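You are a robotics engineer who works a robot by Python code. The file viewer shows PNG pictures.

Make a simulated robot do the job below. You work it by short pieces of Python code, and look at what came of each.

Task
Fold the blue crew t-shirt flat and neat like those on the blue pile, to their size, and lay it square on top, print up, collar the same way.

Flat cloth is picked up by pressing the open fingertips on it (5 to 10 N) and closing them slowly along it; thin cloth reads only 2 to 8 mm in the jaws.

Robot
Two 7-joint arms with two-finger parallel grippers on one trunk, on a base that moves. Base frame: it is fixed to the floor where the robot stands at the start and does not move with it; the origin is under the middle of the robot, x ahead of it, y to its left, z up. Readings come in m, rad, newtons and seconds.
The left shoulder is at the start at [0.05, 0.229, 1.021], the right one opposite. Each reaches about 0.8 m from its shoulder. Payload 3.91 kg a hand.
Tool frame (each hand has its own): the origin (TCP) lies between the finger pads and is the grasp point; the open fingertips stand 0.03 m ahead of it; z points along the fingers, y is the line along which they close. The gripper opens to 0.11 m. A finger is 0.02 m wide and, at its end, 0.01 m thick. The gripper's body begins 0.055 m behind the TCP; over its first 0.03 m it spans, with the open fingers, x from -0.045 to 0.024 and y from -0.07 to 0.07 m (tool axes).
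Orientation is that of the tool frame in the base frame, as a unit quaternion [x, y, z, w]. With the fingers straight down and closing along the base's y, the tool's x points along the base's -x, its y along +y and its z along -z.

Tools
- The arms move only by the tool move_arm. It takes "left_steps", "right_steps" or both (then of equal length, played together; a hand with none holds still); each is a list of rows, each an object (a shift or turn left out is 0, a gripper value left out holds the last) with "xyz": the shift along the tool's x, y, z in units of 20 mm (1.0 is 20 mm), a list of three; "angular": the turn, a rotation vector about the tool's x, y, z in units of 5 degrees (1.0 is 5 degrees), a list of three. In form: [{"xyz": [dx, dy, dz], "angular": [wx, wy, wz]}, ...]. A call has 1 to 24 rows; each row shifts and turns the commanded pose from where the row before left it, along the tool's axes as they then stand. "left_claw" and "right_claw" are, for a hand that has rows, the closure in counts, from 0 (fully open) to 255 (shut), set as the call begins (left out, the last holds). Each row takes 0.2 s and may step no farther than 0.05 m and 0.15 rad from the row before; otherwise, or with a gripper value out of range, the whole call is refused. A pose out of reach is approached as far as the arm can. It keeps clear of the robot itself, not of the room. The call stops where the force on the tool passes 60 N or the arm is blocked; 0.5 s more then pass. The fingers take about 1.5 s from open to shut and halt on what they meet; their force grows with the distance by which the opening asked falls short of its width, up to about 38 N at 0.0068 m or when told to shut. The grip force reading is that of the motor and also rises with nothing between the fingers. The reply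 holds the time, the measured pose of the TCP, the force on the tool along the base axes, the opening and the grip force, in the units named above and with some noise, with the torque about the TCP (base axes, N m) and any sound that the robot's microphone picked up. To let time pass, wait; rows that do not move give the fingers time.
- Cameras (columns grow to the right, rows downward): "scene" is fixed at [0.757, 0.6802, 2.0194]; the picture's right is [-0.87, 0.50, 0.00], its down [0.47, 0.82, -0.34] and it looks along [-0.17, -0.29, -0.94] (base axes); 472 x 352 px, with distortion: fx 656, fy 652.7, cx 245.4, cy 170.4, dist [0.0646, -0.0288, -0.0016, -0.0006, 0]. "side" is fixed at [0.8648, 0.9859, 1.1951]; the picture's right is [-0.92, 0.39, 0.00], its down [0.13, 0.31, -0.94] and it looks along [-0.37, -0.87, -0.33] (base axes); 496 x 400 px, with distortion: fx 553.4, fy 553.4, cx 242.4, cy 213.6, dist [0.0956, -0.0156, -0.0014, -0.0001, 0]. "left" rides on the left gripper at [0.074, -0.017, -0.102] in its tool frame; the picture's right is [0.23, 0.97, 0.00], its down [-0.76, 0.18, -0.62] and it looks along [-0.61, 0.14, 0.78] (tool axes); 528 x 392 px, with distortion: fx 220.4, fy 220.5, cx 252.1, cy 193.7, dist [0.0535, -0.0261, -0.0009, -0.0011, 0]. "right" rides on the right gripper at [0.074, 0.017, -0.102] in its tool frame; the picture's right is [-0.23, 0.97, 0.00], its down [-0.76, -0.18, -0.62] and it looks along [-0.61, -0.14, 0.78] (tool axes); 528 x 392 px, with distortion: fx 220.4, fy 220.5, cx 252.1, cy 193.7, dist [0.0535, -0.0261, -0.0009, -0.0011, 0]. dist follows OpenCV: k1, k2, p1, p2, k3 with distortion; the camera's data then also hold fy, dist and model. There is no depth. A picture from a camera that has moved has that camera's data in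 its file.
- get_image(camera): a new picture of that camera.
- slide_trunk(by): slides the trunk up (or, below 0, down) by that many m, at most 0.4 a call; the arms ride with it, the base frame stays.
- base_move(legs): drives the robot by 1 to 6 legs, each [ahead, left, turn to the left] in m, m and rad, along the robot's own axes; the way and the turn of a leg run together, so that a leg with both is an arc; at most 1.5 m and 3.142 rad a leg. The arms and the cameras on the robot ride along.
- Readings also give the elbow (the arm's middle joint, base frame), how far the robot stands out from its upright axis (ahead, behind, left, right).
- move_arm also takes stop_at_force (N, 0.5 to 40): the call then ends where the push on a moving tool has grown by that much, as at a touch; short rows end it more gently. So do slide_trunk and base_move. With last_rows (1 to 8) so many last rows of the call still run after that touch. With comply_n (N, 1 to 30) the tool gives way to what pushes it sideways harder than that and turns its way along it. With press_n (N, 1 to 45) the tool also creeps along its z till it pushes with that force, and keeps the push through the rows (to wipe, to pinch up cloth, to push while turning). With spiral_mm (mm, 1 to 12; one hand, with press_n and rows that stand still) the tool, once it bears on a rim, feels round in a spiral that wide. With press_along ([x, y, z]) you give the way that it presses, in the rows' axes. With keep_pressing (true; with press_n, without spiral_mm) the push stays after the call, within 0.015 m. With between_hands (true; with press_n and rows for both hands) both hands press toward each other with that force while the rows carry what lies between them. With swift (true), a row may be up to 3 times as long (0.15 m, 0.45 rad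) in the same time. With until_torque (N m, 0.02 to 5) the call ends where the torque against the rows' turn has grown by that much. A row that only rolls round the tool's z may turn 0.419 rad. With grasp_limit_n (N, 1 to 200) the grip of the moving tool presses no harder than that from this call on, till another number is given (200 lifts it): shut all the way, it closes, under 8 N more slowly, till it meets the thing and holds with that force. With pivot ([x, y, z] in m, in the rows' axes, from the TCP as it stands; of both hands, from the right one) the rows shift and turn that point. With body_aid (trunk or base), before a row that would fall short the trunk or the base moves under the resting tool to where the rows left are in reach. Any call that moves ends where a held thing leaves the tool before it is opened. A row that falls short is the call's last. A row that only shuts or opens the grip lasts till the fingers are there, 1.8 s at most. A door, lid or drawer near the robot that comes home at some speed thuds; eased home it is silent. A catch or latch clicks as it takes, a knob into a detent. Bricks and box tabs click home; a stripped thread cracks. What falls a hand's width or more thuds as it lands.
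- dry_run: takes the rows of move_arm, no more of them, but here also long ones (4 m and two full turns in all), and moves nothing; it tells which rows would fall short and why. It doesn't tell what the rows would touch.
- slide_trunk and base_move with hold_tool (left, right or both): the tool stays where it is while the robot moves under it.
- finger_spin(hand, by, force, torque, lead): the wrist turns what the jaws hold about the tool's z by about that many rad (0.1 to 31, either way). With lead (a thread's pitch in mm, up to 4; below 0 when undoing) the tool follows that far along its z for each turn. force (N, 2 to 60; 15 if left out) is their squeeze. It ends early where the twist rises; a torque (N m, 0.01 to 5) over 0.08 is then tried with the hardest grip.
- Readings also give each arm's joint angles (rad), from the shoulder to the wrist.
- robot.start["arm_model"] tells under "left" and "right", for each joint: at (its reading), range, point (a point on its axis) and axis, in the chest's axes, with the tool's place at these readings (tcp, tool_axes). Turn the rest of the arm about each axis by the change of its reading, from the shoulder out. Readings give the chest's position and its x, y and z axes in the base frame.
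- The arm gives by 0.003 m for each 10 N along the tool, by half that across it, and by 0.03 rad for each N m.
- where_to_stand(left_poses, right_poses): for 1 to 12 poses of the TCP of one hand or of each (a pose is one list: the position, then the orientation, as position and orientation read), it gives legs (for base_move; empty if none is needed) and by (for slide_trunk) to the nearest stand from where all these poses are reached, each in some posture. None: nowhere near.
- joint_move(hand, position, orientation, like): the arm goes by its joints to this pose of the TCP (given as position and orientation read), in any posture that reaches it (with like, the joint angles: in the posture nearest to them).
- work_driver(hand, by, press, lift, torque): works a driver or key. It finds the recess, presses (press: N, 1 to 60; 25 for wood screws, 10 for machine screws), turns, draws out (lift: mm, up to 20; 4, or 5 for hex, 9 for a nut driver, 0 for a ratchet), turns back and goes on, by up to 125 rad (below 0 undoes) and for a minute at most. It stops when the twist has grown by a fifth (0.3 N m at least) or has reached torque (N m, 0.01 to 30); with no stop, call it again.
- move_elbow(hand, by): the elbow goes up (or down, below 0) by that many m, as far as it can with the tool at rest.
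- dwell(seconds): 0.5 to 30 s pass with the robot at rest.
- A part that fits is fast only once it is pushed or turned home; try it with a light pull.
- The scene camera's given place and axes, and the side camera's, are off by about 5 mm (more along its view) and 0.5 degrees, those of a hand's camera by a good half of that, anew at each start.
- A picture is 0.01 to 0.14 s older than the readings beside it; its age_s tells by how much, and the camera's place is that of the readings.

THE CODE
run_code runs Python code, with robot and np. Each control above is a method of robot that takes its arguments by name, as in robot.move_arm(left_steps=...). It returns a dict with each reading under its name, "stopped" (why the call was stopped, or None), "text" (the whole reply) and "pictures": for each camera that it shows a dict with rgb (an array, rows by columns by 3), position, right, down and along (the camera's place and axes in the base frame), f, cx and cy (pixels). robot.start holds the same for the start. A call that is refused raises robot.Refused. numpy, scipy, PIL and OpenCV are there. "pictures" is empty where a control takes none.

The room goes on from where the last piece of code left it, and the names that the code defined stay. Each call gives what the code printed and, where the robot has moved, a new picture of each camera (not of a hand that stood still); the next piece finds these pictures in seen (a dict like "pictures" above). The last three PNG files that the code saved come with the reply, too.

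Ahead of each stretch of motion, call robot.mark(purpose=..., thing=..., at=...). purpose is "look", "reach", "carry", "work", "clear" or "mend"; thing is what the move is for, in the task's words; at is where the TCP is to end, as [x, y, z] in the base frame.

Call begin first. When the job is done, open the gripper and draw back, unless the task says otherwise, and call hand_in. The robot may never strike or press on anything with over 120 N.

Request:
begin()

```text
The code runs in /workdir/runs/start0.
clock: 0.0
left_position: [0.2708, 0.3537, 1.0757]
left_orientation: [-0.003, 1.0, 0.001, 0.004]
left_ft_force: [0.0, 0.0, 0.0]
left_wrist_torque: [0.0, 0.0, 0.0]
left_grip_width: 0.1098
left_grasp_force: 0.0
left_joint angles: [0.377, 2.264, 0.113, 2.051, 2.396, -1.684, 0.44]
left_elbow: [-0.0051, 0.4662, 1.214]
right_position: [0.4131, 0.0487, 1.0475]
right_orientation: [-0.002, 1.0, 0.003, -0.004]
right_ft_force: [0.0, 0.0, 0.0]
right_wrist_torque: [0.0, 0.0, 0.0]
right_grip_width: 0.1098
right_grasp_force: 0.1
right_joint angles: [2.135, 0.07, -1.611, 1.323, -1.016, 1.702, -1.866]
right_elbow: [0.313, -0.2311, 1.187]
trunk travel left (down, up): [-0.241, 0.262]
robot x, y, heading: [-0.0007, -0.0027, -0.001]
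stands out: [0.46, 0.3, 0.54, 0.3]
chest position: [-0.0001, 0.0001, 1.0214]
chest axes: [[1.0, 0.0, 0.0], [0.0, 1.0, 0.0], [0.0, 0.0, 1.0]]
at 0 s; pictures: scene, right, left, side
```

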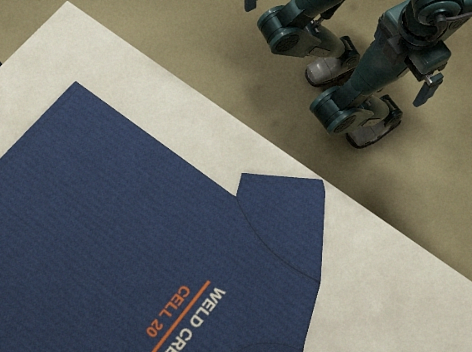

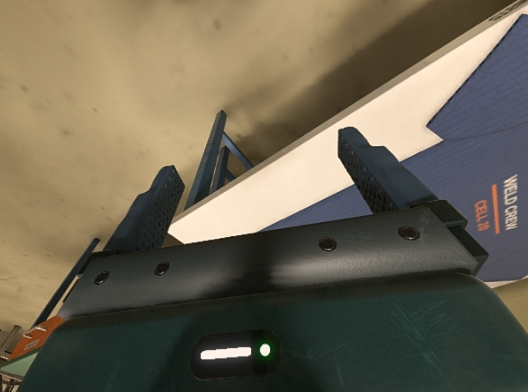

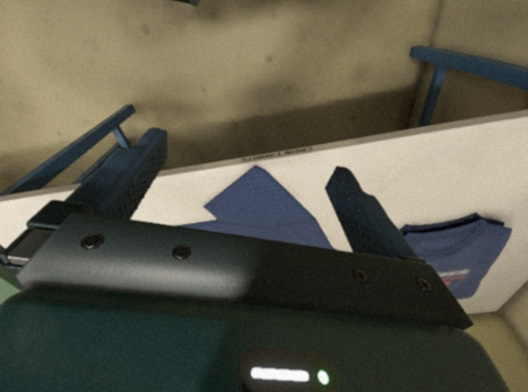

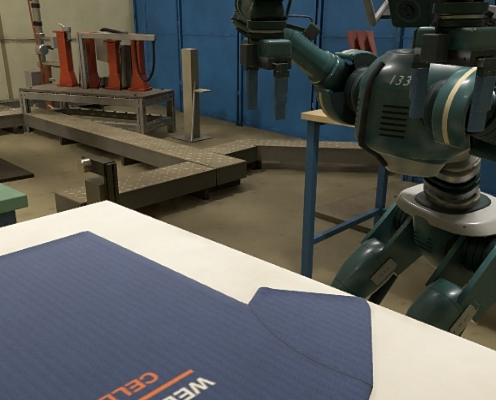

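```python
import numpy as np, cv2, json
from PIL import Image
s=robot.start
for k,v in s.items():
    if k not in('pictures','text'): print(k,v)
for c,p in s['pictures'].items():
    print(c,{k:(v if k!='rgb' else v.shape) for k,v in p.items()})
for c in ['scene','left','side']:
    im=Image.fromarray(s['pictures'][c]['rgb']); im.resize((im.width*3,im.height*3),Image.LANCZOS).save(f'{c}0.png')
```

```text
stopped None
clock 0.0
left_position [0.2708, 0.3537, 1.0757]
left_orientation [-0.003, 1.0, 0.001, 0.004]
left_ft_force [0.0, 0.0, 0.0]
left_wrist_torque [0.0, 0.0, 0.0]
left_grip_width 0.1098
left_grasp_force 0.0
left_joint angles [0.377, 2.264, 0.113, 2.051, 2.396, -1.684, 0.44]
left_elbow [-0.0051, 0.4662, 1.214]
right_position [0.4131, 0.0487, 1.0475]
right_orientation [-0.002, 1.0, 0.003, -0.004]
right_ft_force [0.0, 0.0, 0.0]
right_wrist_torque [0.0, 0.0, 0.0]
right_grip_width 0.1098
right_grasp_force 0.1
right_joint angles [2.135, 0.07, -1.611, 1.323, -1.016, 1.702, -1.866]
right_elbow [0.313, -0.2311, 1.187]
trunk travel left (down, up) [-0.241, 0.262]
robot x, y, heading [-0.0007, -0.0027, -0.001]
stands out [0.46, 0.3, 0.54, 0.3]
chest position [-0.0001, 0.0001, 1.0214]
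chest axes [[1.0, 0.0, 0.0], [0.0, 1.0, 0.0], [0.0, 0.0, 1.0]]
arm_model {'left': {'at': [0.37664, 2.26387, 0.11257, 2.05024, 2.39616, -1.68494, 0.43982], 'range': [[-1.15192, 2.96706], [-0.40143, 2.56563], [-2.56563, 2.56563], [0.03491, 2.51327], [-2.86234, 2.86234], [-2.00713, 2.00713], [-3.00197, 3.00197]], 'point': [[0.05, 0.1646, 0.0], [0.05, 0.229, 0.0], [0.0281, 0.3005, 0.0553], [-0.005, 0.466, 0.1931], [0.0854, 0.4388, 0.2194], [0.269, 0.3535, 0.2442], [0.2695, 0.3535, 0.1892]], 'axis': [[0.0, -1.0, 0.0], [0.9299, 0.0, 0.3679], [0.235, -0.7692, -0.5941], [0.3857, 0.6349, -0.6694], [-0.9, 0.4186, -0.1216], [-0.4211, -0.907, -0.0051], [-0.0091, -0.0014, 1.0]], 'slides': [False, False, False, False, False, False, False], 'tcp': [0.2708, 0.3537, 0.0542], 'tool_axes': [[-0.9999, -0.0051, -0.0091], [-0.0051, 1.0, 0.0014], [0.0091, 0.0014, -1.0]]}, 'right': {'at': [2.13471, 0.07069, -1.61042, 1.32366, -1.01508, 1.70117, -1.86506], 'range': [[-1.15192, 2.96706], [-0.40143, 2.56563], [-2.56563, 2.56563], [0.03491, 2.51327], [-2.86234, 2.86234], [-2.00713, 2.00713], [-3.00197, 3.00197]], 'point': [[0.05, -0.1646, 0.0], [0.05, -0.229, 0.0], [0.1284, -0.2356, 0.0496], [0.313, -0.2309, 0.1654], [0.3562, -0.1461, 0.1886], [0.4143, 0.0476, 0.216], [0.4139, 0.0479, 0.161]], 'axis': [[0.0, -1.0, 0.0], [0.5345, 0.0, -0.8452], [0.8431, -0.0706, 0.5331], [-0.5317, 0.0395, 0.846], [0.2846, 0.9492, 0.1345], [-0.9582, 0.2861, 0.0081], [-0.0065, 0.0067, -1.0]], 'slides': [False, False, False, False, False, False, False], 'tcp': [0.4131, 0.0488, 0.026], 'tool_axes': [[-1.0, -0.0042, 0.0064], [-0.0041, 1.0, 0.0067], [-0.0065, 0.0067, -1.0]]}}
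scene {'position': array([0.757 , 0.6802, 2.0194]), 'right': array([-0.8662,  0.4997,  0.    ]), 'down': array([ 0.4703,  0.8152, -0.338 ]), 'along': array([-0.1689, -0.2928, -0.9411]), 'f': 656.0, 'cx': 245.4, 'cy': 170.4, 'fy': 652.7, 'dist': array([ 0.0646, -0.0288, -0.0016, -0.0006,  0.    ]), 'model': 'radial', 'age_s': 0.032, 'rgb': (352, 472, 3)}
right {'position': array([0.3401, 0.0652, 1.1514]), 'right': array([0.2227, 0.9749, 0.0054]), 'down': array([ 0.7669, -0.1786,  0.6164]), 'along': array([ 0.6018, -0.1331, -0.7874]), 'f': 220.4, 'cx': 252.1, 'cy': 193.7, 'fy': 220.5, 'dist': array([ 0.0535, -0.0261, -0.0009, -0.0011,  0.    ]), 'model': 'radial', 'age_s': 0.056, 'rgb': (392, 528, 3)}
left {'position': array([0.1957, 0.3356, 1.1776]), 'right': array([-2.329e-01,  9.725e-01, -1.000e-04]), 'down': array([0.7555, 0.181 , 0.6297]), 'along': array([ 0.6125,  0.1465, -0.7768]), 'f': 220.4, 'cx': 252.1, 'cy': 193.7, 'fy': 220.5, 'dist': array([ 0.0535, -0.0261, -0.0009, -0.0011,  0.    ]), 'model': 'radial', 'age_s': 0.025, 'rgb': (392, 528, 3)}
side {'position': array([0.8648, 0.9859, 1.1951]), 'right': array([-0.9208,  0.3901,  0.    ]), 'down': array([ 0.1294,  0.3054, -0.9434]), 'along': array([-0.3681, -0.8686, -0.3317]), 'f': 553.4, 'cx': 242.4, 'cy': 213.6, 'fy': 553.4, 'dist': array([ 0.0956, -0.0156, -0.0014, -0.0001,  0.    ]), 'model': 'radial', 'age_s': 0.043, 'rgb': (400, 496, 3)}
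at 0 s; pictures: scene0.png, left0.png, side0.png
```

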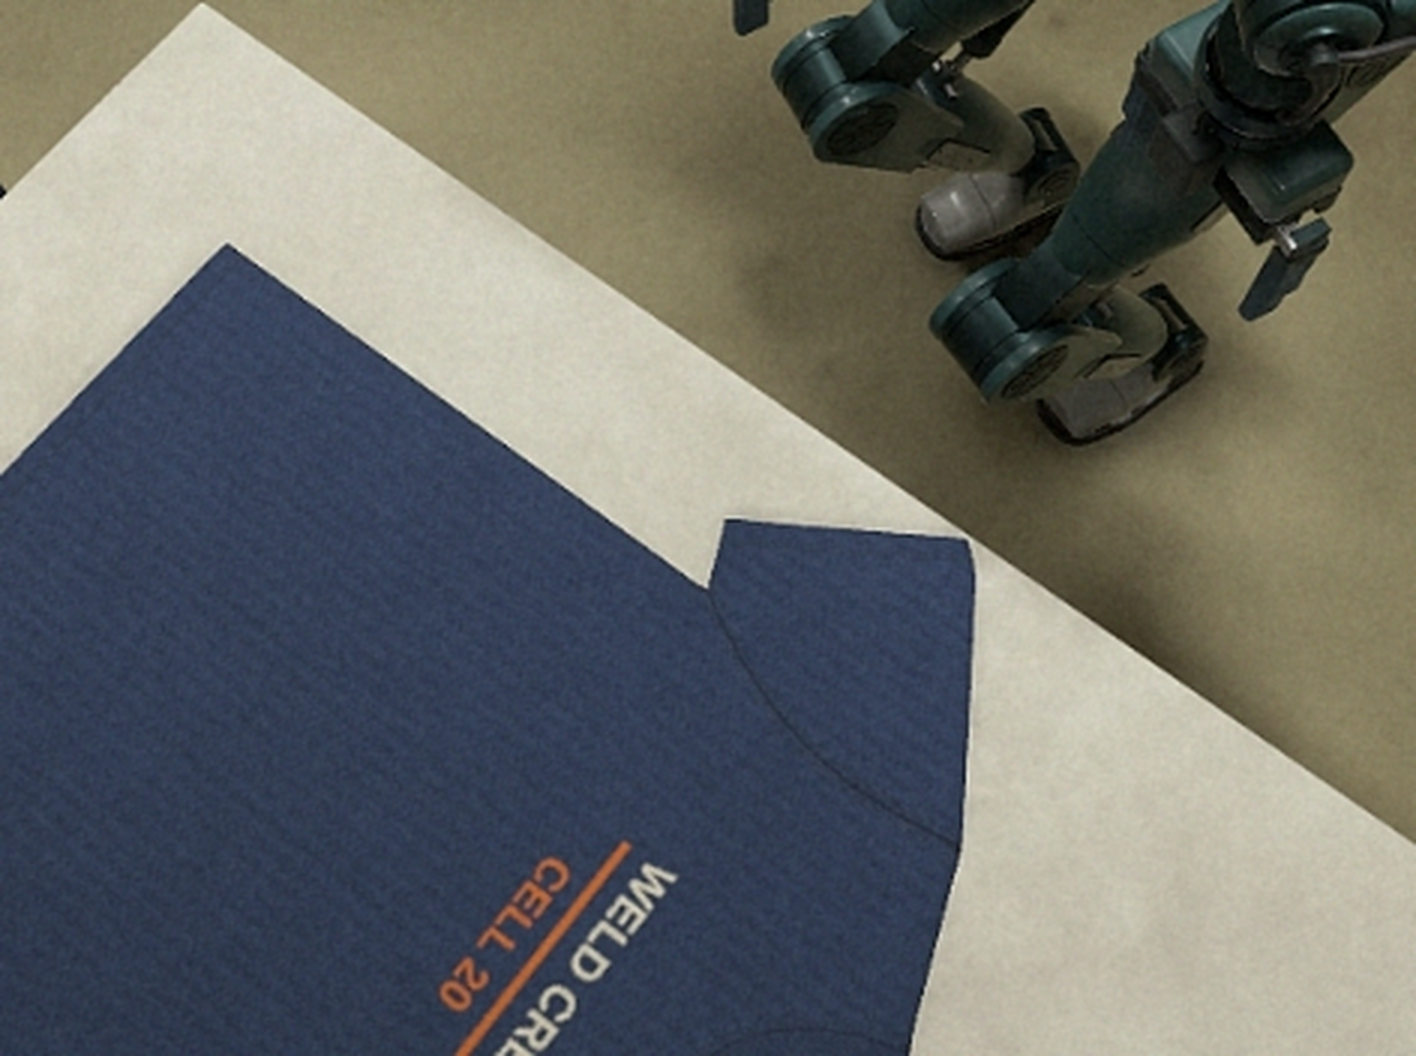

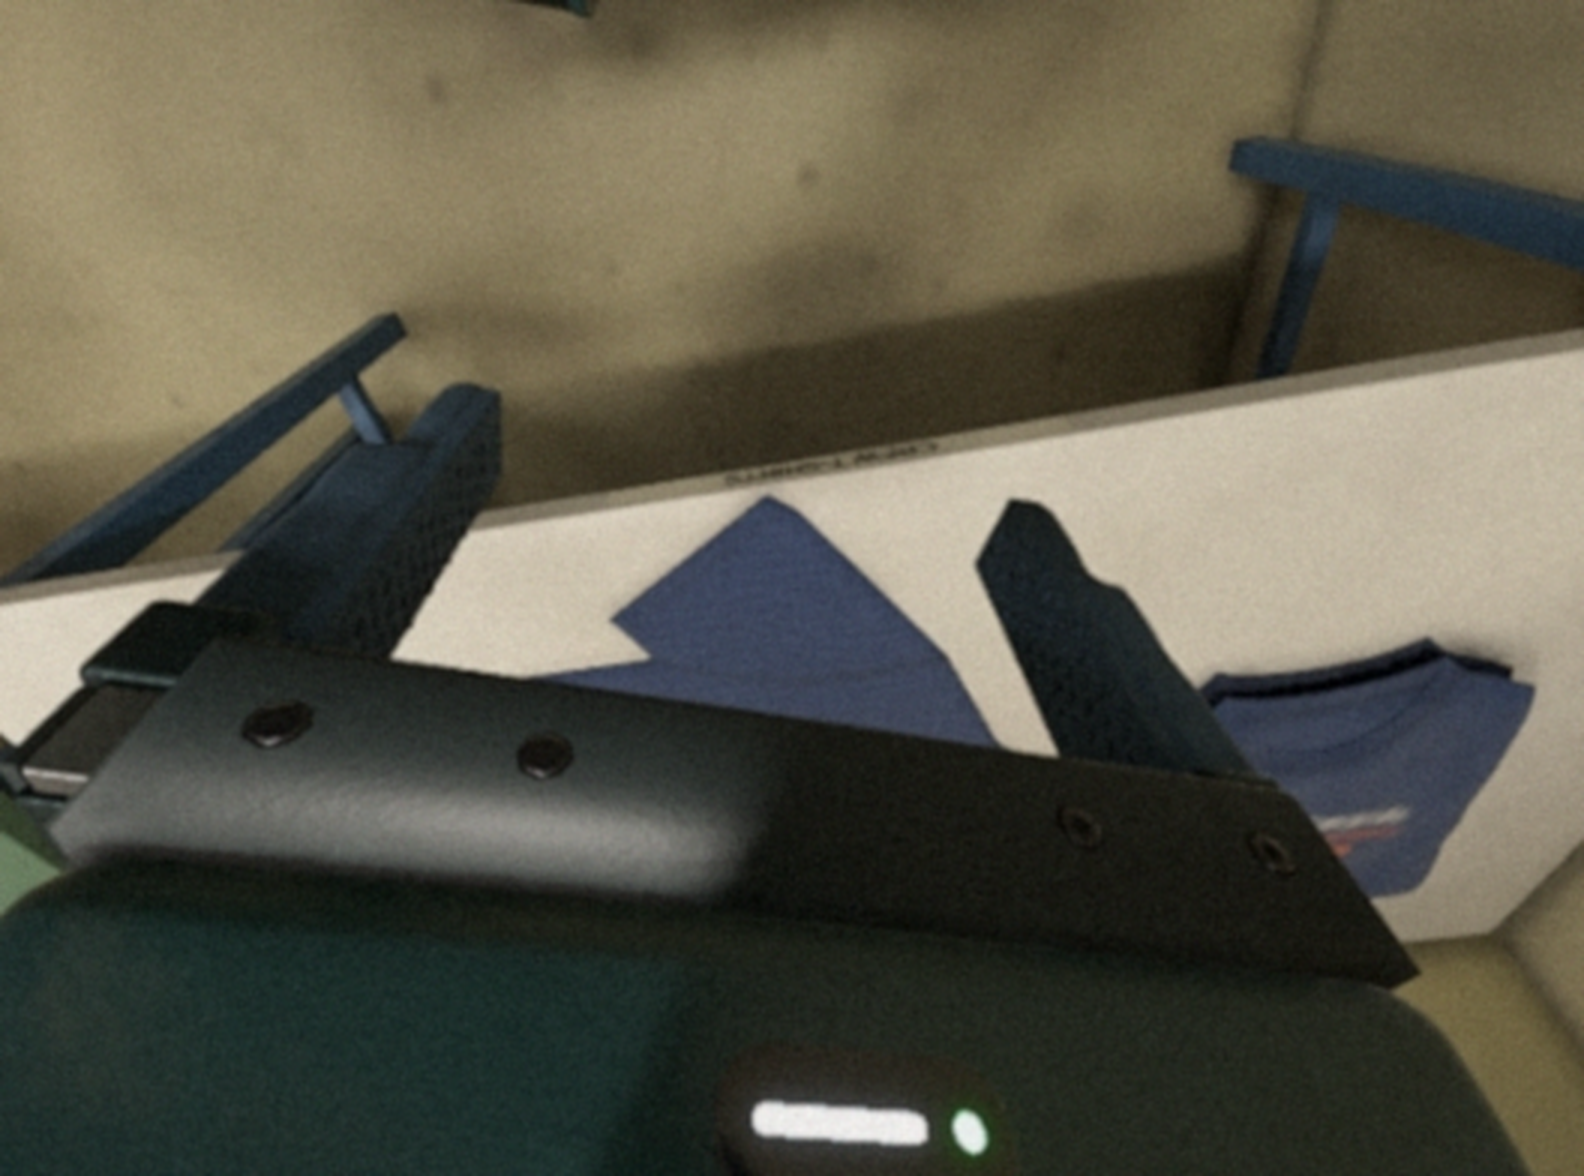

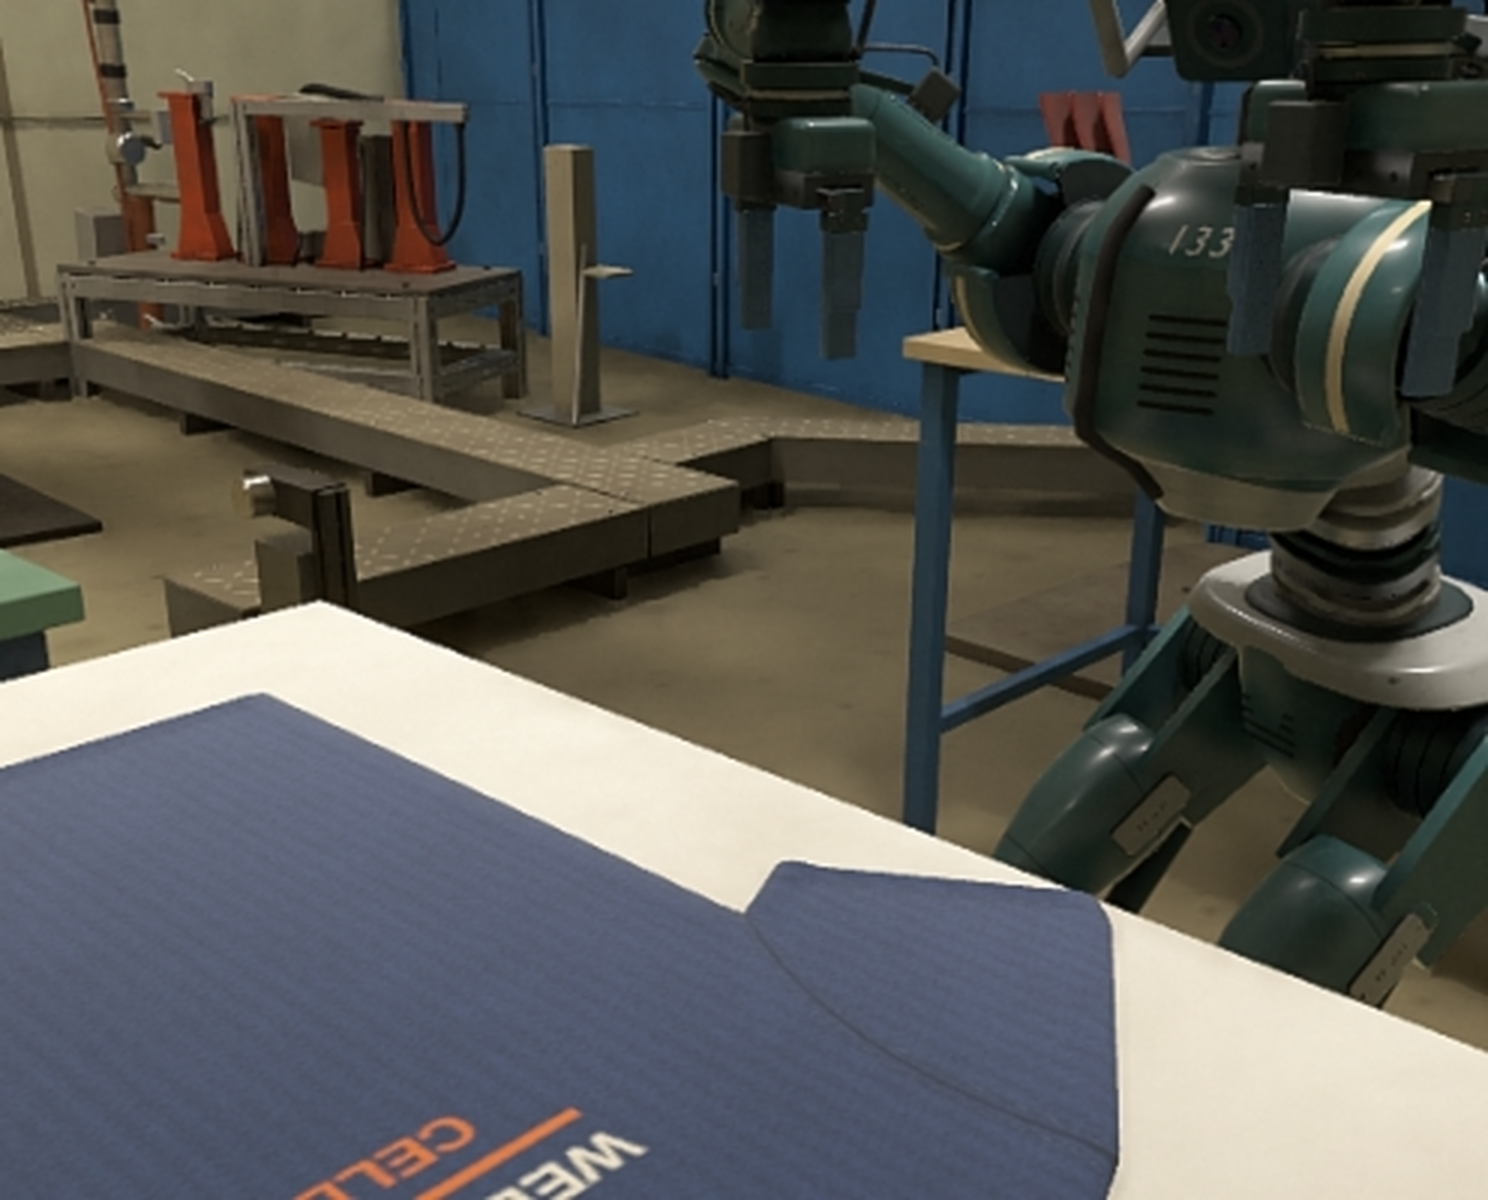

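```python
from scipy.spatial.transform import Rotation as Rot
def K(p): return np.array([[p['f'],0,p['cx']],[0,p.get('fy',p['f']),p['cy']],[0,0,1.]])
def Rc(p): return np.array([p['right'],p['down'],p['along']])
def ray(p,uv):
    n=cv2.undistortPoints(np.array([[uv]],float),K(p),np.array(p['dist'],float))[0,0]
    d=Rc(p).T@np.array([n[0],n[1],1.]); return np.array(p['position']),d/np.linalg.norm(d)
def onz(p,uv,z):
    o,d=ray(p,uv); return o+d*(z-o[2])/d[2]
def tri(obs):
    A=np.zeros((3,3));b=np.zeros(3);rs=[ray(p,uv) for p,uv in obs]
    for o,d in rs:
        M=np.eye(3)-np.outer(d,d);A+=M;b+=M@o
    X=np.linalg.solve(A,b)
    return X,[np.linalg.norm(np.cross(X-o,d)) for o,d in rs]
def proj(p,X):
    X=np.asarray(X,float).reshape(-1,3)
    c=(X-p['position'])@Rc(p).T
    z=np.where(c[:,2]>1e-3,c[:,2],np.nan)
    x=c[:,0]/z;y=c[:,1]/z;r2=x*x+y*y
    k1,k2,p1,p2,k3=p['dist']
    f=1+k1*r2+k2*r2*r2+k3*r2**3
    xd=x*f+2*p1*x*y+p2*(r2+2*x*x);yd=y*f+p1*(r2+2*y*y)+2*p2*x*y
    uv=np.stack([p['f']*xd+p['cx'],p.get('fy',p['f'])*yd+p['cy']],1)
    uv[~(r2<2.8)]=-1000
    return uv
def ortho(p,z,x0,x1,y0,y1,res=0.0015,grid=0.1):
    # picture: up=+x, left=+y
    xs=np.arange(x1,x0,-res);ys=np.arange(y1,y0,-res)
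    X,Y=np.meshgrid(xs,ys,indexing='ij')
    uv=proj(p,np.stack([X.ravel(),Y.ravel(),np.full(X.size,z)],1)).astype(np.float32)
    im=cv2.remap(p['rgb'],uv[:,0].reshape(X.shape),uv[:,1].reshape(X.shape),cv2.INTER_CUBIC)
    im=np.ascontiguousarray(im)
    if grid:
        ov=im.copy()
        for x in np.arange(np.ceil(x0/grid)*grid,x1,grid):
            r=int(round((x1-x)/res));cv2.line(ov,(0,r),(im.shape[1],r),(255,255,0),1)
        for y in np.arange(np.ceil(y0/grid)*grid,y1,grid):
            c=int(round((y1-y)/res));cv2.line(ov,(c,0),(c,im.shape[0]),(255,255,0),1)
        im=cv2.addWeighted(im,0.7,ov,0.3,0)
        for x in np.arange(np.ceil(x0/grid)*grid,x1,grid):
            r=int(round((x1-x)/res));cv2.putText(im,f'{x:.2f}',(2,r-2),0,0.4,(255,60,60),1)
        for y in np.arange(np.ceil(y0/grid)*grid,y1,grid):
            c=int(round((y1-y)/res));cv2.putText(im,f'{y:.2f}',(c+2,12),0,0.4,(255,60,60),1)
    return im
def save(im,n): Image.fromarray(im).save(n)
P=s['pictures']
u=lambda a,b:((a+0.5)/3-0.5,(b+0.5)/3-0.5)
for n,a,b in [('tablecorner',(203,3),(320,601)),('hem',(227,243),(261,692)),('armpit',(708,589),(744,913)),('sl1',(726,519),(783,861)),('sl2',(968,539),(1098,897)),('bar',(630,845),(577,1111))]:
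    print(n,tri([(P['scene'],u(*a)),(P['side'],u(*b))]))
print(tri([(P['scene'],u(726,519)),(P['side'],u(783,861)),(P['left'],u(611,621))]))
print(tri([(P['scene'],u(708,589)),(P['side'],u(744,913)),(P['left'],u(650,659))]))
```

```text
tablecorner (array([ 0.67958894, -0.22172834,  0.81090418]), [np.float64(0.0034642762882026615), np.float64(0.003464276288202699)])
hem (array([ 0.74759234, -0.03834497,  0.81371902]), [np.float64(0.0040266884013285395), np.float64(0.004026688401328601)])
armpit (array([0.58286571, 0.34036381, 0.81054219]), [np.float64(0.0001749623712349977), np.float64(0.00017496237123493683)])
sl1 (array([0.54843156, 0.30653928, 0.81536256]), [np.float64(0.0012369091872245022), np.float64(0.0012369091872245633)])
sl2 (array([0.42073188, 0.3952916 , 0.81283843]), [np.float64(0.0006020059611600374), np.float64(0.0006020059611600845)])
bar (array([0.7057983 , 0.46083923, 0.81242033]), [np.float64(0.0004865970801831772), np.float64(0.00048659708018306127)])
(array([0.54721512, 0.30601368, 0.81307931]), [np.float64(0.0020682502208153194), np.float64(0.0016685346961379103), np.float64(0.002238372053765108)])
(array([0.58245472, 0.34030712, 0.80974825]), [np.float64(0.00016742260064780615), np.float64(0.0007911926581939127), np.float64(0.0009245813720526319)])
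at 0 s; pictures: none, as the robot has not moved
```

```python
ZT=0.81
ims=[ortho(P[c],ZT,0.1,1.6,-0.4,1.5,res=0.0025) for c in ['scene','side','left','right']]
save(np.vstack([np.hstack(ims[:2]),np.hstack(ims[2:])]),'o.png')
im=Image.fromarray(P['right']['rgb']); im.resize((im.width*3,im.height*3),Image.LANCZOS).save('right0.png')
```

```text
at 0 s; pictures: o.png, right0.png
```

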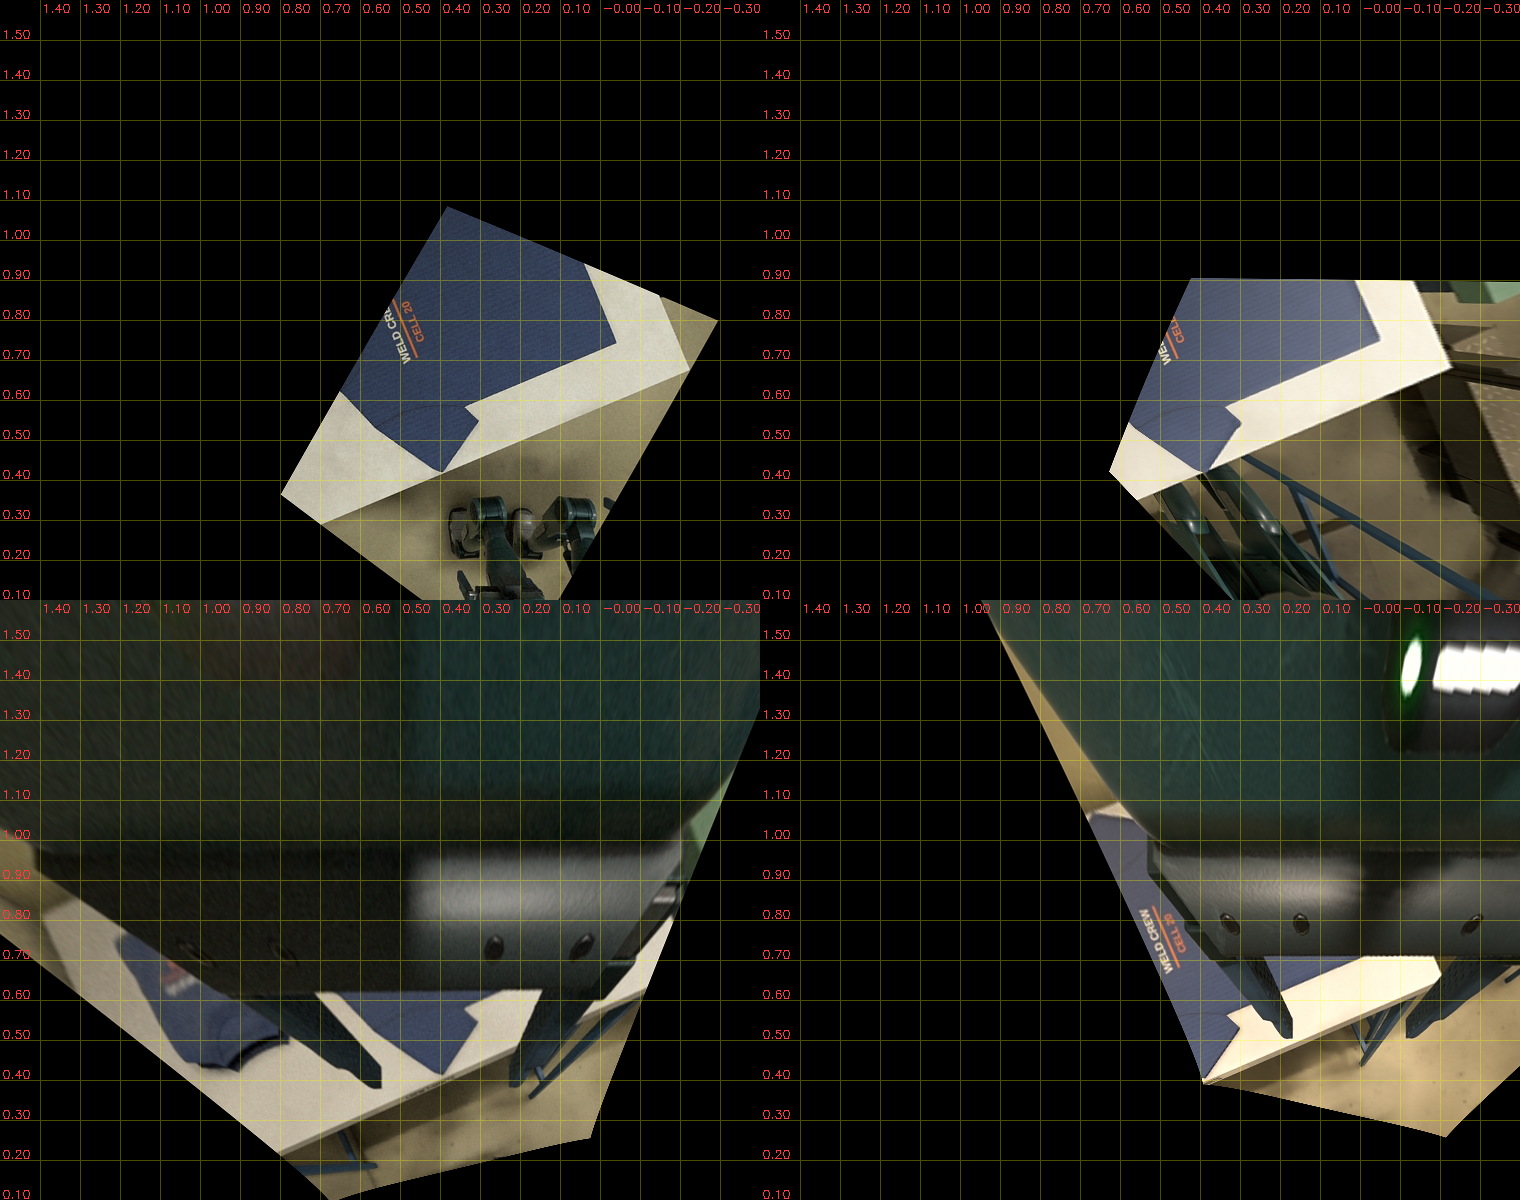

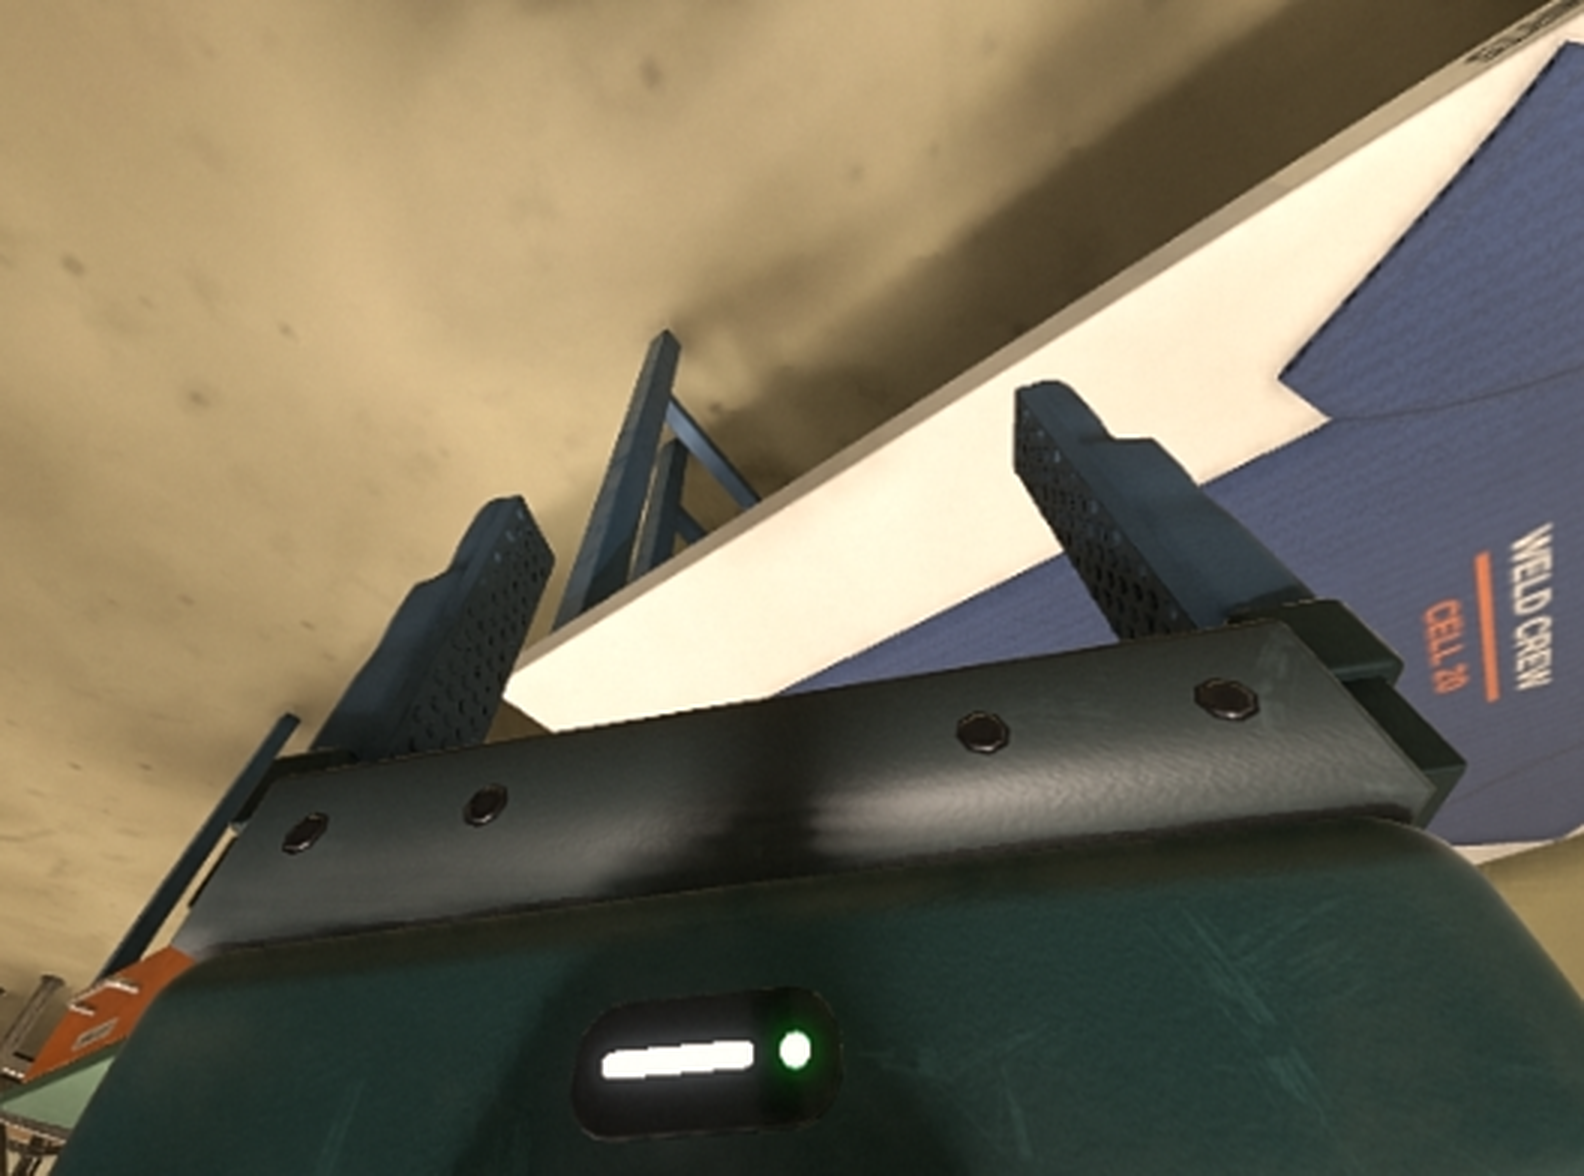

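```python
# table edge from scene camera
def edge_pts(p,a,b,n=30,w=5):
    g=p['rgb'].astype(float).mean(2);a=np.array(a,float);b=np.array(b,float)
    d=(b-a)/np.linalg.norm(b-a);nn=np.array([-d[1],d[0]]);out=[]
    from scipy.ndimage import map_coordinates
    for t in np.linspace(0.05,0.95,n):
        c=a+(b-a)*t;ss=np.arange(-w,w,0.1);q=c+ss[:,None]*nn
        v=map_coordinates(g,[q[:,1],q[:,0]],order=1);m=(v[:8].mean()+v[-8:].mean())/2
        i=np.where(np.diff(np.sign(v-m))!=0)[0]
        if len(i): out.append(q[i[len(i)//2]])
    return np.array(out)
def fitline(X):
    c=X.mean(0);_,_,V=np.linalg.svd(X-c);return c,V[0]
for cam,a,b in [('scene',u(203,3),u(1410,840)),('side',u(320,601),u(1485,1050))]:
    X=np.array([onz(P[cam],q,0.81)[:2] for q in edge_pts(P[cam],a,b)]);c,d=fitline(X);d=d*np.sign(d[1])
    print(cam,c,np.degrees(np.arctan2(-d[0],d[1])))
TH=np.radians(22.9)
U=np.array([np.cos(TH),np.sin(TH),0]);V=np.array([-np.sin(TH),np.cos(TH),0]);Z=np.array([0,0,1.])
def T(X): X=np.asarray(X);return np.array([X@U,X@V,X[...,2]]).T
def B(a): a=np.asarray(a,float);return a[...,0,None]*U+a[...,1,None]*V+a[...,2,None]*Z
np.set_printoptions(precision=4,suppress=True)
for n,a in [('corner',(203,3)),('hem',(227,243)),('hem2',(0,473)),('armpit',(708,589)),('sl1',(726,519)),('sl2',(968,539)),('shoulder',(960,848)),('neck',(912,1040)),('bar',(630,845)),('bar2',(460,1052))]:
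    print(n,T(onz(P['scene'],u(*a),0.812)))
for n,a in [('bar',(1482,553)),('bar2',(1493,701)),('armpit',(1331,419)),('sl1',(1279,379)),('sl2',(1567,41))]:
    print('R',n,T(onz(P['right'],u(*a),0.812)))
for n,a in [('p1',(1445,655)),('p2',(1533,686)),('p3',(1415,890)),('p4',(1212,700)),('tab',(1495,933))]:
    print('L',n,T(onz(P['left'],u(*a),0.81)),T(onz(P['left'],u(*a),0.85)))
# robot front
def ony(p,uv,y):
    o,d=ray(p,uv); return o+d*(y-o[1])/d[1]
for n,a,y in [('chest',(1066,400),-0.05),('chest',(1066,400),0.0),('chestlow',(1160,505),-0.03),('pelvis',(1190,600),-0.1),('pelvis',(1190,600),-0.05),('rthigh',(1100,700),-0.14),('rknee',(1000,850),-0.14),('lknee',(1225,935),0.08),('lthigh',(1290,850),0.08),('head',(1175,70),0.0)]:
    print(n,ony(P['side'],u(*a),y))
```

```text
scene [0.47316194 0.26157746] 22.720215457015343
side [0.47980801 0.24993491] 22.836043477589488
corner [ 0.5373 -0.466   0.812 ]
hem [ 0.6699 -0.325   0.812 ]
hem2 [ 0.8842 -0.3284  0.812 ]
armpit [0.6696 0.0872 0.812 ]
sl1 [0.6244 0.0673 0.812 ]
sl2 [0.5407 0.2008 0.812 ]
shoulder [0.7091 0.3119 0.812 ]
neck [0.82   0.3544 0.812 ]
bar [0.8298 0.1495 0.812 ]
bar2 [0.9865 0.1454 0.812 ]
R bar [0.8018 0.1511 0.812 ]
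R bar2 [0.97   0.1519 0.812 ]
R armpit [0.6469 0.089  0.812 ]
R sl1 [0.6062 0.0708 0.812 ]
R sl2 [0.5235 0.1994 0.812 ]
L p1 [0.7626 0.6921 0.81  ] [0.7134 0.6421 0.85  ]
L p2 [0.8131 0.7799 0.81  ] [0.7585 0.7204 0.85  ]
L p3 [1.1583 0.8317 0.81  ] [1.0661 0.7665 0.85  ]
L p4 [0.7889 0.5315 0.81  ] [0.7369 0.499  0.85  ]
L tab [1.2959 0.9811 0.81  ] [1.1887 0.8997 0.85  ]
chest [ 0.153  -0.05    0.9526]
chest [0.1873 0.     0.9643]
chestlow [ 0.0748 -0.03    0.8688]
pelvis [-0.0192 -0.1     0.7596]
pelvis [ 0.0215 -0.05    0.7796]
rthigh [ 0.0341 -0.14    0.6625]
rknee [ 0.1275 -0.14    0.5349]
lknee [0.0644 0.08   0.552 ]
lthigh [0.0108 0.08   0.6144]
head [0.1211 0.     1.1806]
at 0 s; pictures: none, as the robot has not moved
```

```python
from scipy.optimize import least_squares
TH=np.radians(22.8)
U=np.array([np.cos(TH),np.sin(TH),0]);V=np.array([-np.sin(TH),np.cos(TH),0])
RT=np.array([U,V,Z]).T  # table->base
AM=s['arm_model']
def rod(a,t):
    k=np.array([[0,-a[2],a[1]],[a[2],0,-a[0]],[-a[1],a[0],0]]);return np.eye(3)+np.sin(t)*k+(1-np.cos(t))*k@k
def fk(h,q,full=False):
    m=AM[h];R=np.eye(3);t=np.zeros(3);pts=[]
    for i in range(7):
        a=np.array(m['axis'][i]);a=a/np.linalg.norm(a);p=np.array(m['point'][i])
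        pts.append(R@p+t)
        Ri=rod(a,q[i]-m['at'][i]);t=R@(p-Ri@p)+t;R=R@Ri
    p=R@np.array(m['tcp'])+t;Rt=R@np.array(m['tool_axes']).T
    return (p,Rt,pts) if full else (p,Rt)
def ik(h,p,R,q0,w=0.002):
    lo,hi=np.array(AM[h]['range']).T;lo=lo+0.05;hi=hi-0.05
    def f(q):
        a,b=fk(h,q);return np.r_[a-p,0.2*Rot.from_matrix(b@R.T).as_rotvec(),w*(q-q0)]
    r=least_squares(f,np.clip(q0,lo+1e-3,hi-1e-3),bounds=(lo,hi),max_nfev=60)
    return r.x,np.linalg.norm(r.fun[:3]),np.linalg.norm(r.fun[3:6])/0.2
R0=np.diag([-1.,1,-1])
def ori(yaw=0,tilt=0,tiltv=0):
    # in table axes: yaw about z of the plain down pose; tilt>0 points the fingers to +u; tiltv>0 points them to +v
    return Rot.from_euler('x',tiltv,degrees=True).as_matrix()@Rot.from_euler('y',-tilt,degrees=True).as_matrix()@Rot.from_euler('z',yaw,degrees=True).as_matrix()@R0
print(np.array(AM['left']['tool_axes']),fk('left',AM['left']['at']))
for h,v in [('left',0.32),('right',-0.30)]:
  for yaw in (90,-90):
    for ub,zs in [(0.30,1.02),(0.30,1.12),(0.34,1.12)]:
        q=np.array(AM[h]['at']);out=[]
        c=np.array([ub,0.01,zs])
        for p,R in [((0.7,v,1.0),ori(yaw/2)),((0.785,v,0.84),ori(yaw)),((0.7,v,1.1),ori(yaw,15)),((0.55,v,1.28),ori(yaw,30)),((0.75,v,1.1),ori(yaw,15)),((0.90,v,0.85),ori(yaw,0)),((0.95,v,0.85),ori(yaw,0))]:
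            q,e,a=ik(h,np.array(p)-c,R,q);out.append(f'{e*1000:.0f}/{np.degrees(a):.0f}')
            if p[0]==0.785: qq=q
        print(h,yaw,ub,zs,out,qq.round(2))
```

```text
[[-0.9999 -0.0051 -0.0091]
 [-0.0051  1.      0.0014]
 [ 0.0091  0.0014 -1.    ]] (array([0.2708, 0.3537, 0.0542]), array([[-0.9999, -0.0051,  0.0091],
       [-0.0051,  1.    ,  0.0014],
       [-0.0091,  0.0014, -1.    ]]))
left 90 0.3 1.02 ['0/0', '0/0', '0/0', '0/0', '0/0', '19/5', '46/11'] [-0.8   2.52  0.39  1.65  2.25 -0.98  2.01]
left 90 0.3 1.12 ['0/0', '0/0', '0/0', '0/0', '0/0', '47/10', '75/15'] [-1.05  2.52  0.42  1.61  2.11 -0.8   2.08]
left 90 0.34 1.12 ['0/0', '0/0', '0/0', '0/0', '0/0', '25/5', '52/11'] [-0.95  2.52  0.29  1.79  2.08 -0.7   2.15]
left -90 0.3 1.02 ['0/0', '0/0', '0/0', '0/0', '0/0', '19/5', '46/11'] [-0.86  2.41  0.53  1.65  2.11 -1.08 -1.06]
left -90 0.3 1.12 ['0/0', '0/0', '0/0', '0/0', '0/0', '47/10', '75/15'] [-1.1   2.45  0.52  1.61  2.01 -0.87 -1.01]
left -90 0.34 1.12 ['0/0', '0/0', '0/0', '0/0', '0/0', '25/5', '52/11'] [-1.02  2.38  0.46  1.79  1.9  -0.84 -0.9 ]
right 90 0.3 1.02 ['15/6', '64/34', '92/33', '100/33', '98/38', '65/42', '65/46'] [ 2.22  0.76 -2.52  2.13 -1.94  1.02 -2.95]
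right 90 0.3 1.12 ['14/6', '50/29', '71/31', '87/24', '70/34', '53/38', '54/41'] [ 1.94  0.77 -2.52  2.   -2.14  0.9  -2.95]
right 90 0.34 1.12 ['8/3', '50/27', '78/26', '87/21', '84/31', '52/35', '53/38'] [ 1.96  0.81 -2.52  2.11 -2.13  0.97 -2.95]
right -90 0.3 1.02 ['0/0', '0/0', '0/0', '31/10', '0/0', '0/0', '0/0'] [ 1.86  0.97 -1.94  1.65 -1.42  1.43 -0.92]
right -90 0.3 1.12 ['0/0', '0/0', '0/0', '11/3', '0/0', '0/0', '0/0'] [ 1.66  0.93 -1.99  1.61 -1.53  1.23 -0.91]
right -90 0.34 1.12 ['0/0', '0/0', '0/0', '26/7', '0/0', '0/0', '0/0'] [ 1.66  1.04 -1.97  1.79 -1.6   1.24 -0.83]
at 0 s; pictures: none, as the robot has not moved
```

```python
rng=np.random.default_rng(0)
def margin(h,q):
    lo,hi=np.array(AM[h]['range']).T;return np.minimum(q-lo,hi-q)
def sols(h,p,R,n=30):
    lo,hi=np.array(AM[h]['range']).T;out=[]
    for i in range(n):
        q,e,a=ik(h,p,R,rng.uniform(lo,hi),w=0.0005)
        if e<0.002 and a<0.01: out.append(q)
    return out
c=np.array([0.31,0.01,1.08])
for h,v in [('left',0.32),('right',-0.30)]:
  for yaw in (90,-90):
    S=sols(h,np.array([0.785,v,0.84])-c,ori(yaw),24)
    S.sort(key=lambda q:-margin(h,q).min())
    print(h,yaw,len(S))
    for q in S[:7]:
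        print('  ',q.round(2),margin(h,q).min().round(2),'elbow',(fk(h,q,True)[2][3]+c).round(2))
```

```text
left 90 13
   [ 1.47  1.01 -1.6   1.69 -1.63  1.47 -0.89] 0.54 elbow [0.54 0.49 1.06]
   [ 1.19  0.99 -1.22  1.69 -1.77  1.63 -0.91] 0.38 elbow [0.54 0.49 1.02]
   [ 1.1   0.96 -1.08  1.69 -1.82  1.68 -0.93] 0.32 elbow [0.53 0.48 1.  ]
   [ 2.05  0.84 -2.42  1.69  1.86 -1.08  2.2 ] 0.14 elbow [0.56 0.46 1.17]
   [-1.06  2.32  0.66  1.69  1.9  -1.05  2.19] 0.09 elbow [0.56 0.46 1.17]
   [ 0.77  0.77 -0.57  1.69  1.03 -1.96  2.1 ] 0.05 elbow [0.53 0.45 0.93]
   [ 0.77  0.77 -0.57  1.69 -2.11  1.96 -1.04] 0.05 elbow [0.53 0.45 0.93]
left -90 13
   [ 1.41  1.01 -1.51  1.69  1.48 -1.51 -0.9 ] 0.5 elbow [0.54 0.49 1.05]
   [ 1.37  1.01 -1.45  1.69 -1.68  1.53  2.24] 0.48 elbow [0.54 0.49 1.05]
   [ 2.01  0.88 -2.35  1.69  1.82 -1.12 -0.93] 0.22 elbow [0.56 0.47 1.16]
   [ 2.02  0.86 -2.38  1.69 -1.31  1.11  2.21] 0.19 elbow [0.56 0.47 1.16]
   [-1.05  2.33  0.65  1.69 -1.24  1.04  2.19] 0.1 elbow [0.56 0.46 1.18]
   [-1.06  2.32  0.66  1.69 -1.24  1.05  2.19] 0.09 elbow [0.56 0.46 1.17]
   [ 2.1  -0.34  2.51  1.69  1.01  0.87  0.68] 0.06 elbow [0.62 0.15 1.22]
right 90 13
   [ 1.52  1.01 -1.66  1.69 -1.61  1.44  2.25] 0.57 elbow [ 0.54 -0.47  1.07]
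   [ 1.52  1.01 -1.66  1.69 -1.61  1.44  2.25] 0.56 elbow [ 0.54 -0.47  1.07]
   [ 1.84  0.96 -2.1   1.69 -1.45  1.25  2.24] 0.47 elbow [ 0.55 -0.46  1.12]
   [ 1.13  0.97 -1.13  1.69 -1.8   1.66  2.22] 0.34 elbow [ 0.53 -0.47  1.01]
   [-0.96  2.44  0.47  1.69  2.06 -0.92 -1.02] 0.13 elbow [ 0.57 -0.41  1.2 ]
   [ 0.79  0.78 -0.6   1.69 -2.09  1.94  2.11] 0.07 elbow [ 0.53 -0.43  0.93]
   [ 0.77  0.77 -0.57  1.69  1.03 -1.96 -1.05] 0.05 elbow [ 0.53 -0.43  0.93]
right -90 17
   [ 1.71  0.99 -1.91  1.69  1.62 -1.34  2.25] 0.65 elbow [ 0.55 -0.47  1.1 ]
   [ 1.76  0.98 -1.99  1.69 -1.49  1.3  -0.89] 0.58 elbow [ 0.55 -0.47  1.11]
   [ 1.5   1.01 -1.63  1.69 -1.62  1.46 -0.89] 0.55 elbow [ 0.54 -0.47  1.07]
   [ 1.83  0.96 -2.08  1.69  1.69 -1.26  2.24] 0.49 elbow [ 0.55 -0.46  1.12]
   [ 1.14  0.98 -1.15  1.69 -1.8   1.66 -0.92] 0.35 elbow [ 0.54 -0.47  1.01]
   [ 1.1   0.97 -1.1   1.69 -1.82  1.68 -0.93] 0.33 elbow [ 0.53 -0.46  1.  ]
   [ 1.01  0.93 -0.96  1.69 -1.88  1.74 -0.94] 0.26 elbow [ 0.53 -0.46  0.98]
at 0 s; pictures: none, as the robot has not moved
```

```python
def show(r):
    print('stopped',r['stopped'],'t',r['clock'],'base',r.get('robot x, y, heading'),'chest T',T(np.array(r['chest position'])) if 'chest position' in r else None)
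    for h in('left','right'):
        if h+'_position' in r:
            print(h,'T',T(np.array(r[h+'_position'])),'F',T(np.array(r[h+'_ft_force'])),'w',r[h+'_grip_width'],'g',r[h+'_grasp_force'],'q',r[h+'_joint angles'])
def leg_to(r,ub,vb,head):
    x,y,a=r['robot x, y, heading'];g=B([ub,vb,0])[:2]-[x,y];th=head-a
    m=a+th/2;d=np.array([[np.cos(m),np.sin(m)],[-np.sin(m),np.cos(m)]])@g/np.sinc(th/2/np.pi)
    return [float(d[0]),float(d[1]),float(th)]
leg=leg_to(s,0.25,0.01,TH);print(leg)
robot.mark(purpose='reach',thing='blue crew t-shirt',at=B([0.785,0.32,0.84]).tolist())
r=robot.base_move(legs=[leg]);show(r);print(r['text'])
```

```text
[0.24590761731066169, 0.062259603040992366, 0.39893506945470714]
stopped None t 2.1 base [0.2281, 0.1097, 0.403] chest T [0.2516 0.0132 1.0214]
left T [0.5205 0.3686 1.0754] F [ 0.0922 -0.0388  0.2   ] w 0.1098 g 0.1 q [0.377, 2.264, 0.113, 2.051, 2.396, -1.684, 0.44]
right T [0.6643 0.0642 1.0473] F [ 0.2766 -0.1163  0.    ] w 0.1098 g 0.0 q [2.135, 0.07, -1.611, 1.323, -1.016, 1.702, -1.866]
clock: 2.1
left_position: [0.337, 0.5415, 1.0754]
left_orientation: [-0.203, 0.979, 0.002, 0.004]
left_ft_force: [0.1, 0.0, 0.2]
left_wrist_torque: [0.0, 0.01, 0.0]
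left_grip_width: 0.1098
left_grasp_force: 0.1
left_joint angles: [0.377, 2.264, 0.113, 2.051, 2.396, -1.684, 0.44]
left_elbow: [0.039, 0.5362, 1.214]
right_position: [0.5875, 0.3166, 1.0473]
right_orientation: [-0.203, 0.979, 0.003, -0.004]
right_ft_force: [0.3, 0.0, 0.0]
right_wrist_torque: [0.0, 0.04, 0.0]
right_grip_width: 0.1098
right_grasp_force: 0.0
right_joint angles: [2.135, 0.07, -1.611, 1.323, -1.016, 1.702, -1.866]
right_elbow: [0.6048, 0.02, 1.1871]
trunk travel left (down, up): [-0.241, 0.262]
robot x, y, heading: [0.2281, 0.1097, 0.403]
stands out: [0.46, 0.3, 0.54, 0.3]
chest position: [0.2268, 0.1097, 1.0214]
chest axes: [[0.9197, 0.3927, -0.0002], [-0.3927, 0.9197, -0.0001], [0.0002, 0.0002, 1.0]]
at 2 s; pictures: scene, right, left, side
```

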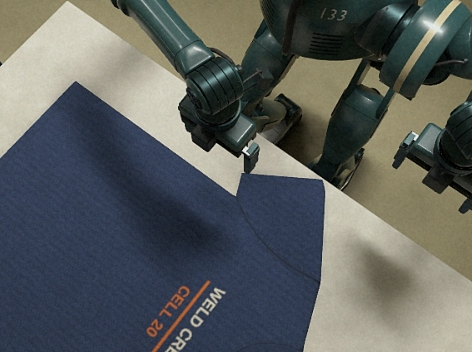

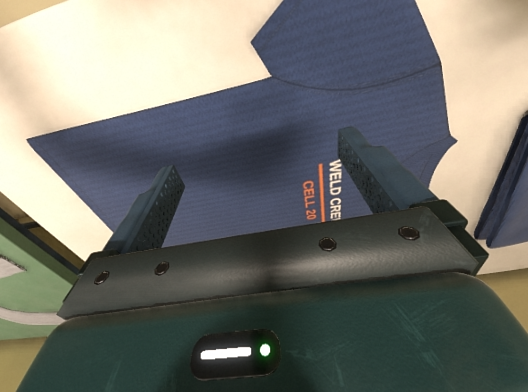

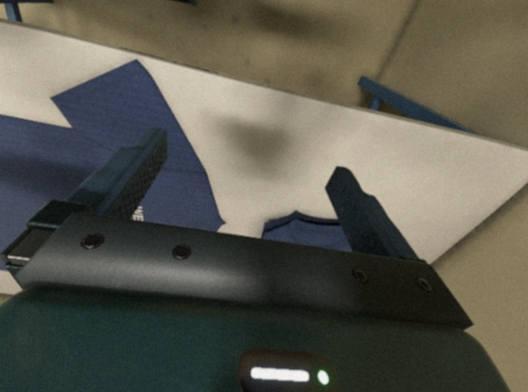

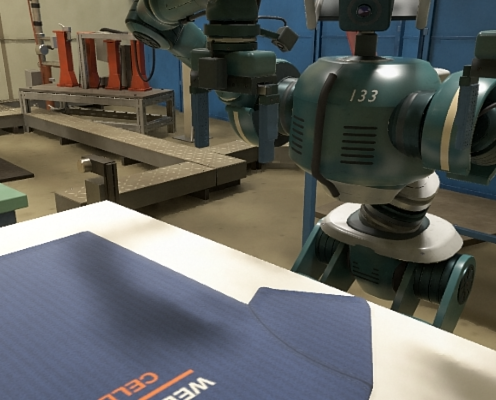

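```python
P1=seen
def pose(r,h): return np.array(r[h+'_position']),Rot.from_quat(r[h+'_orientation']).as_matrix()
def orthoT(p,z,u0,u1,v0,v1,res=0.0015,grid=0.1):
    q=dict(p)
    for k in('position','right','down','along'): q[k]=T(np.array(p[k]))
    return ortho(q,z,u0,u1,v0,v1,res,grid)
CAM={}
for h in('left','right'):
    p,R=pose(r,h);c=P1[h]
    CAM[h]=dict(c,position=R.T@(c['position']-p),right=R.T@c['right'],down=R.T@c['down'],along=R.T@c['along'])
    print(h,{k:CAM[h][k] for k in('position','right','down','along')})
def camat(h,pT,RT_):
    p=B(pT);R=RT@RT_;c=CAM[h]
    return dict(c,position=p+R@c['position'],right=R@c['right'],down=R@c['down'],along=R@c['along'])
pile=np.array([[0.73,0.48,0.85],[0.73,0.75,0.85],[1.08,0.78,0.85],[1.08,0.51,0.85]])
ims=[]
for pT,R in [((0.78,0.42,1.12),ori(90,0,15)),((0.80,0.45,1.12),ori(70,10,15)),((0.78,0.45,1.15),ori(45,15,15)),((0.84,0.48,1.12),ori(75,10,15))]:
    im=P1['left']['rgb'].copy();uv=proj(camat('left',pT,R),B(pile))
    cv2.polylines(im,[uv.astype(np.int32)],True,(255,0,0),2);ims.append(im)
save(np.vstack([np.hstack(ims[:2]),np.hstack(ims[2:])]),'v.png')
save(np.vstack([orthoT(P1[c],0.81,0.45,1.2,-0.5,1.0) for c in('right','left')]),'o.png')
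```

```text
left {'position': array([ 0.0744, -0.0173, -0.1029]), 'right': array([ 0.2277,  0.9737, -0.0001]), 'down': array([-0.7618,  0.178 , -0.6229]), 'along': array([-0.6067,  0.142 ,  0.7822])}
right {'position': array([ 0.0734,  0.0178, -0.1033]), 'right': array([-0.2275,  0.9738,  0.0004]), 'down': array([-0.7621, -0.1779, -0.6226]), 'along': array([-0.6062, -0.142 ,  0.7826])}
at 2 s; pictures: v.png, o.png
```

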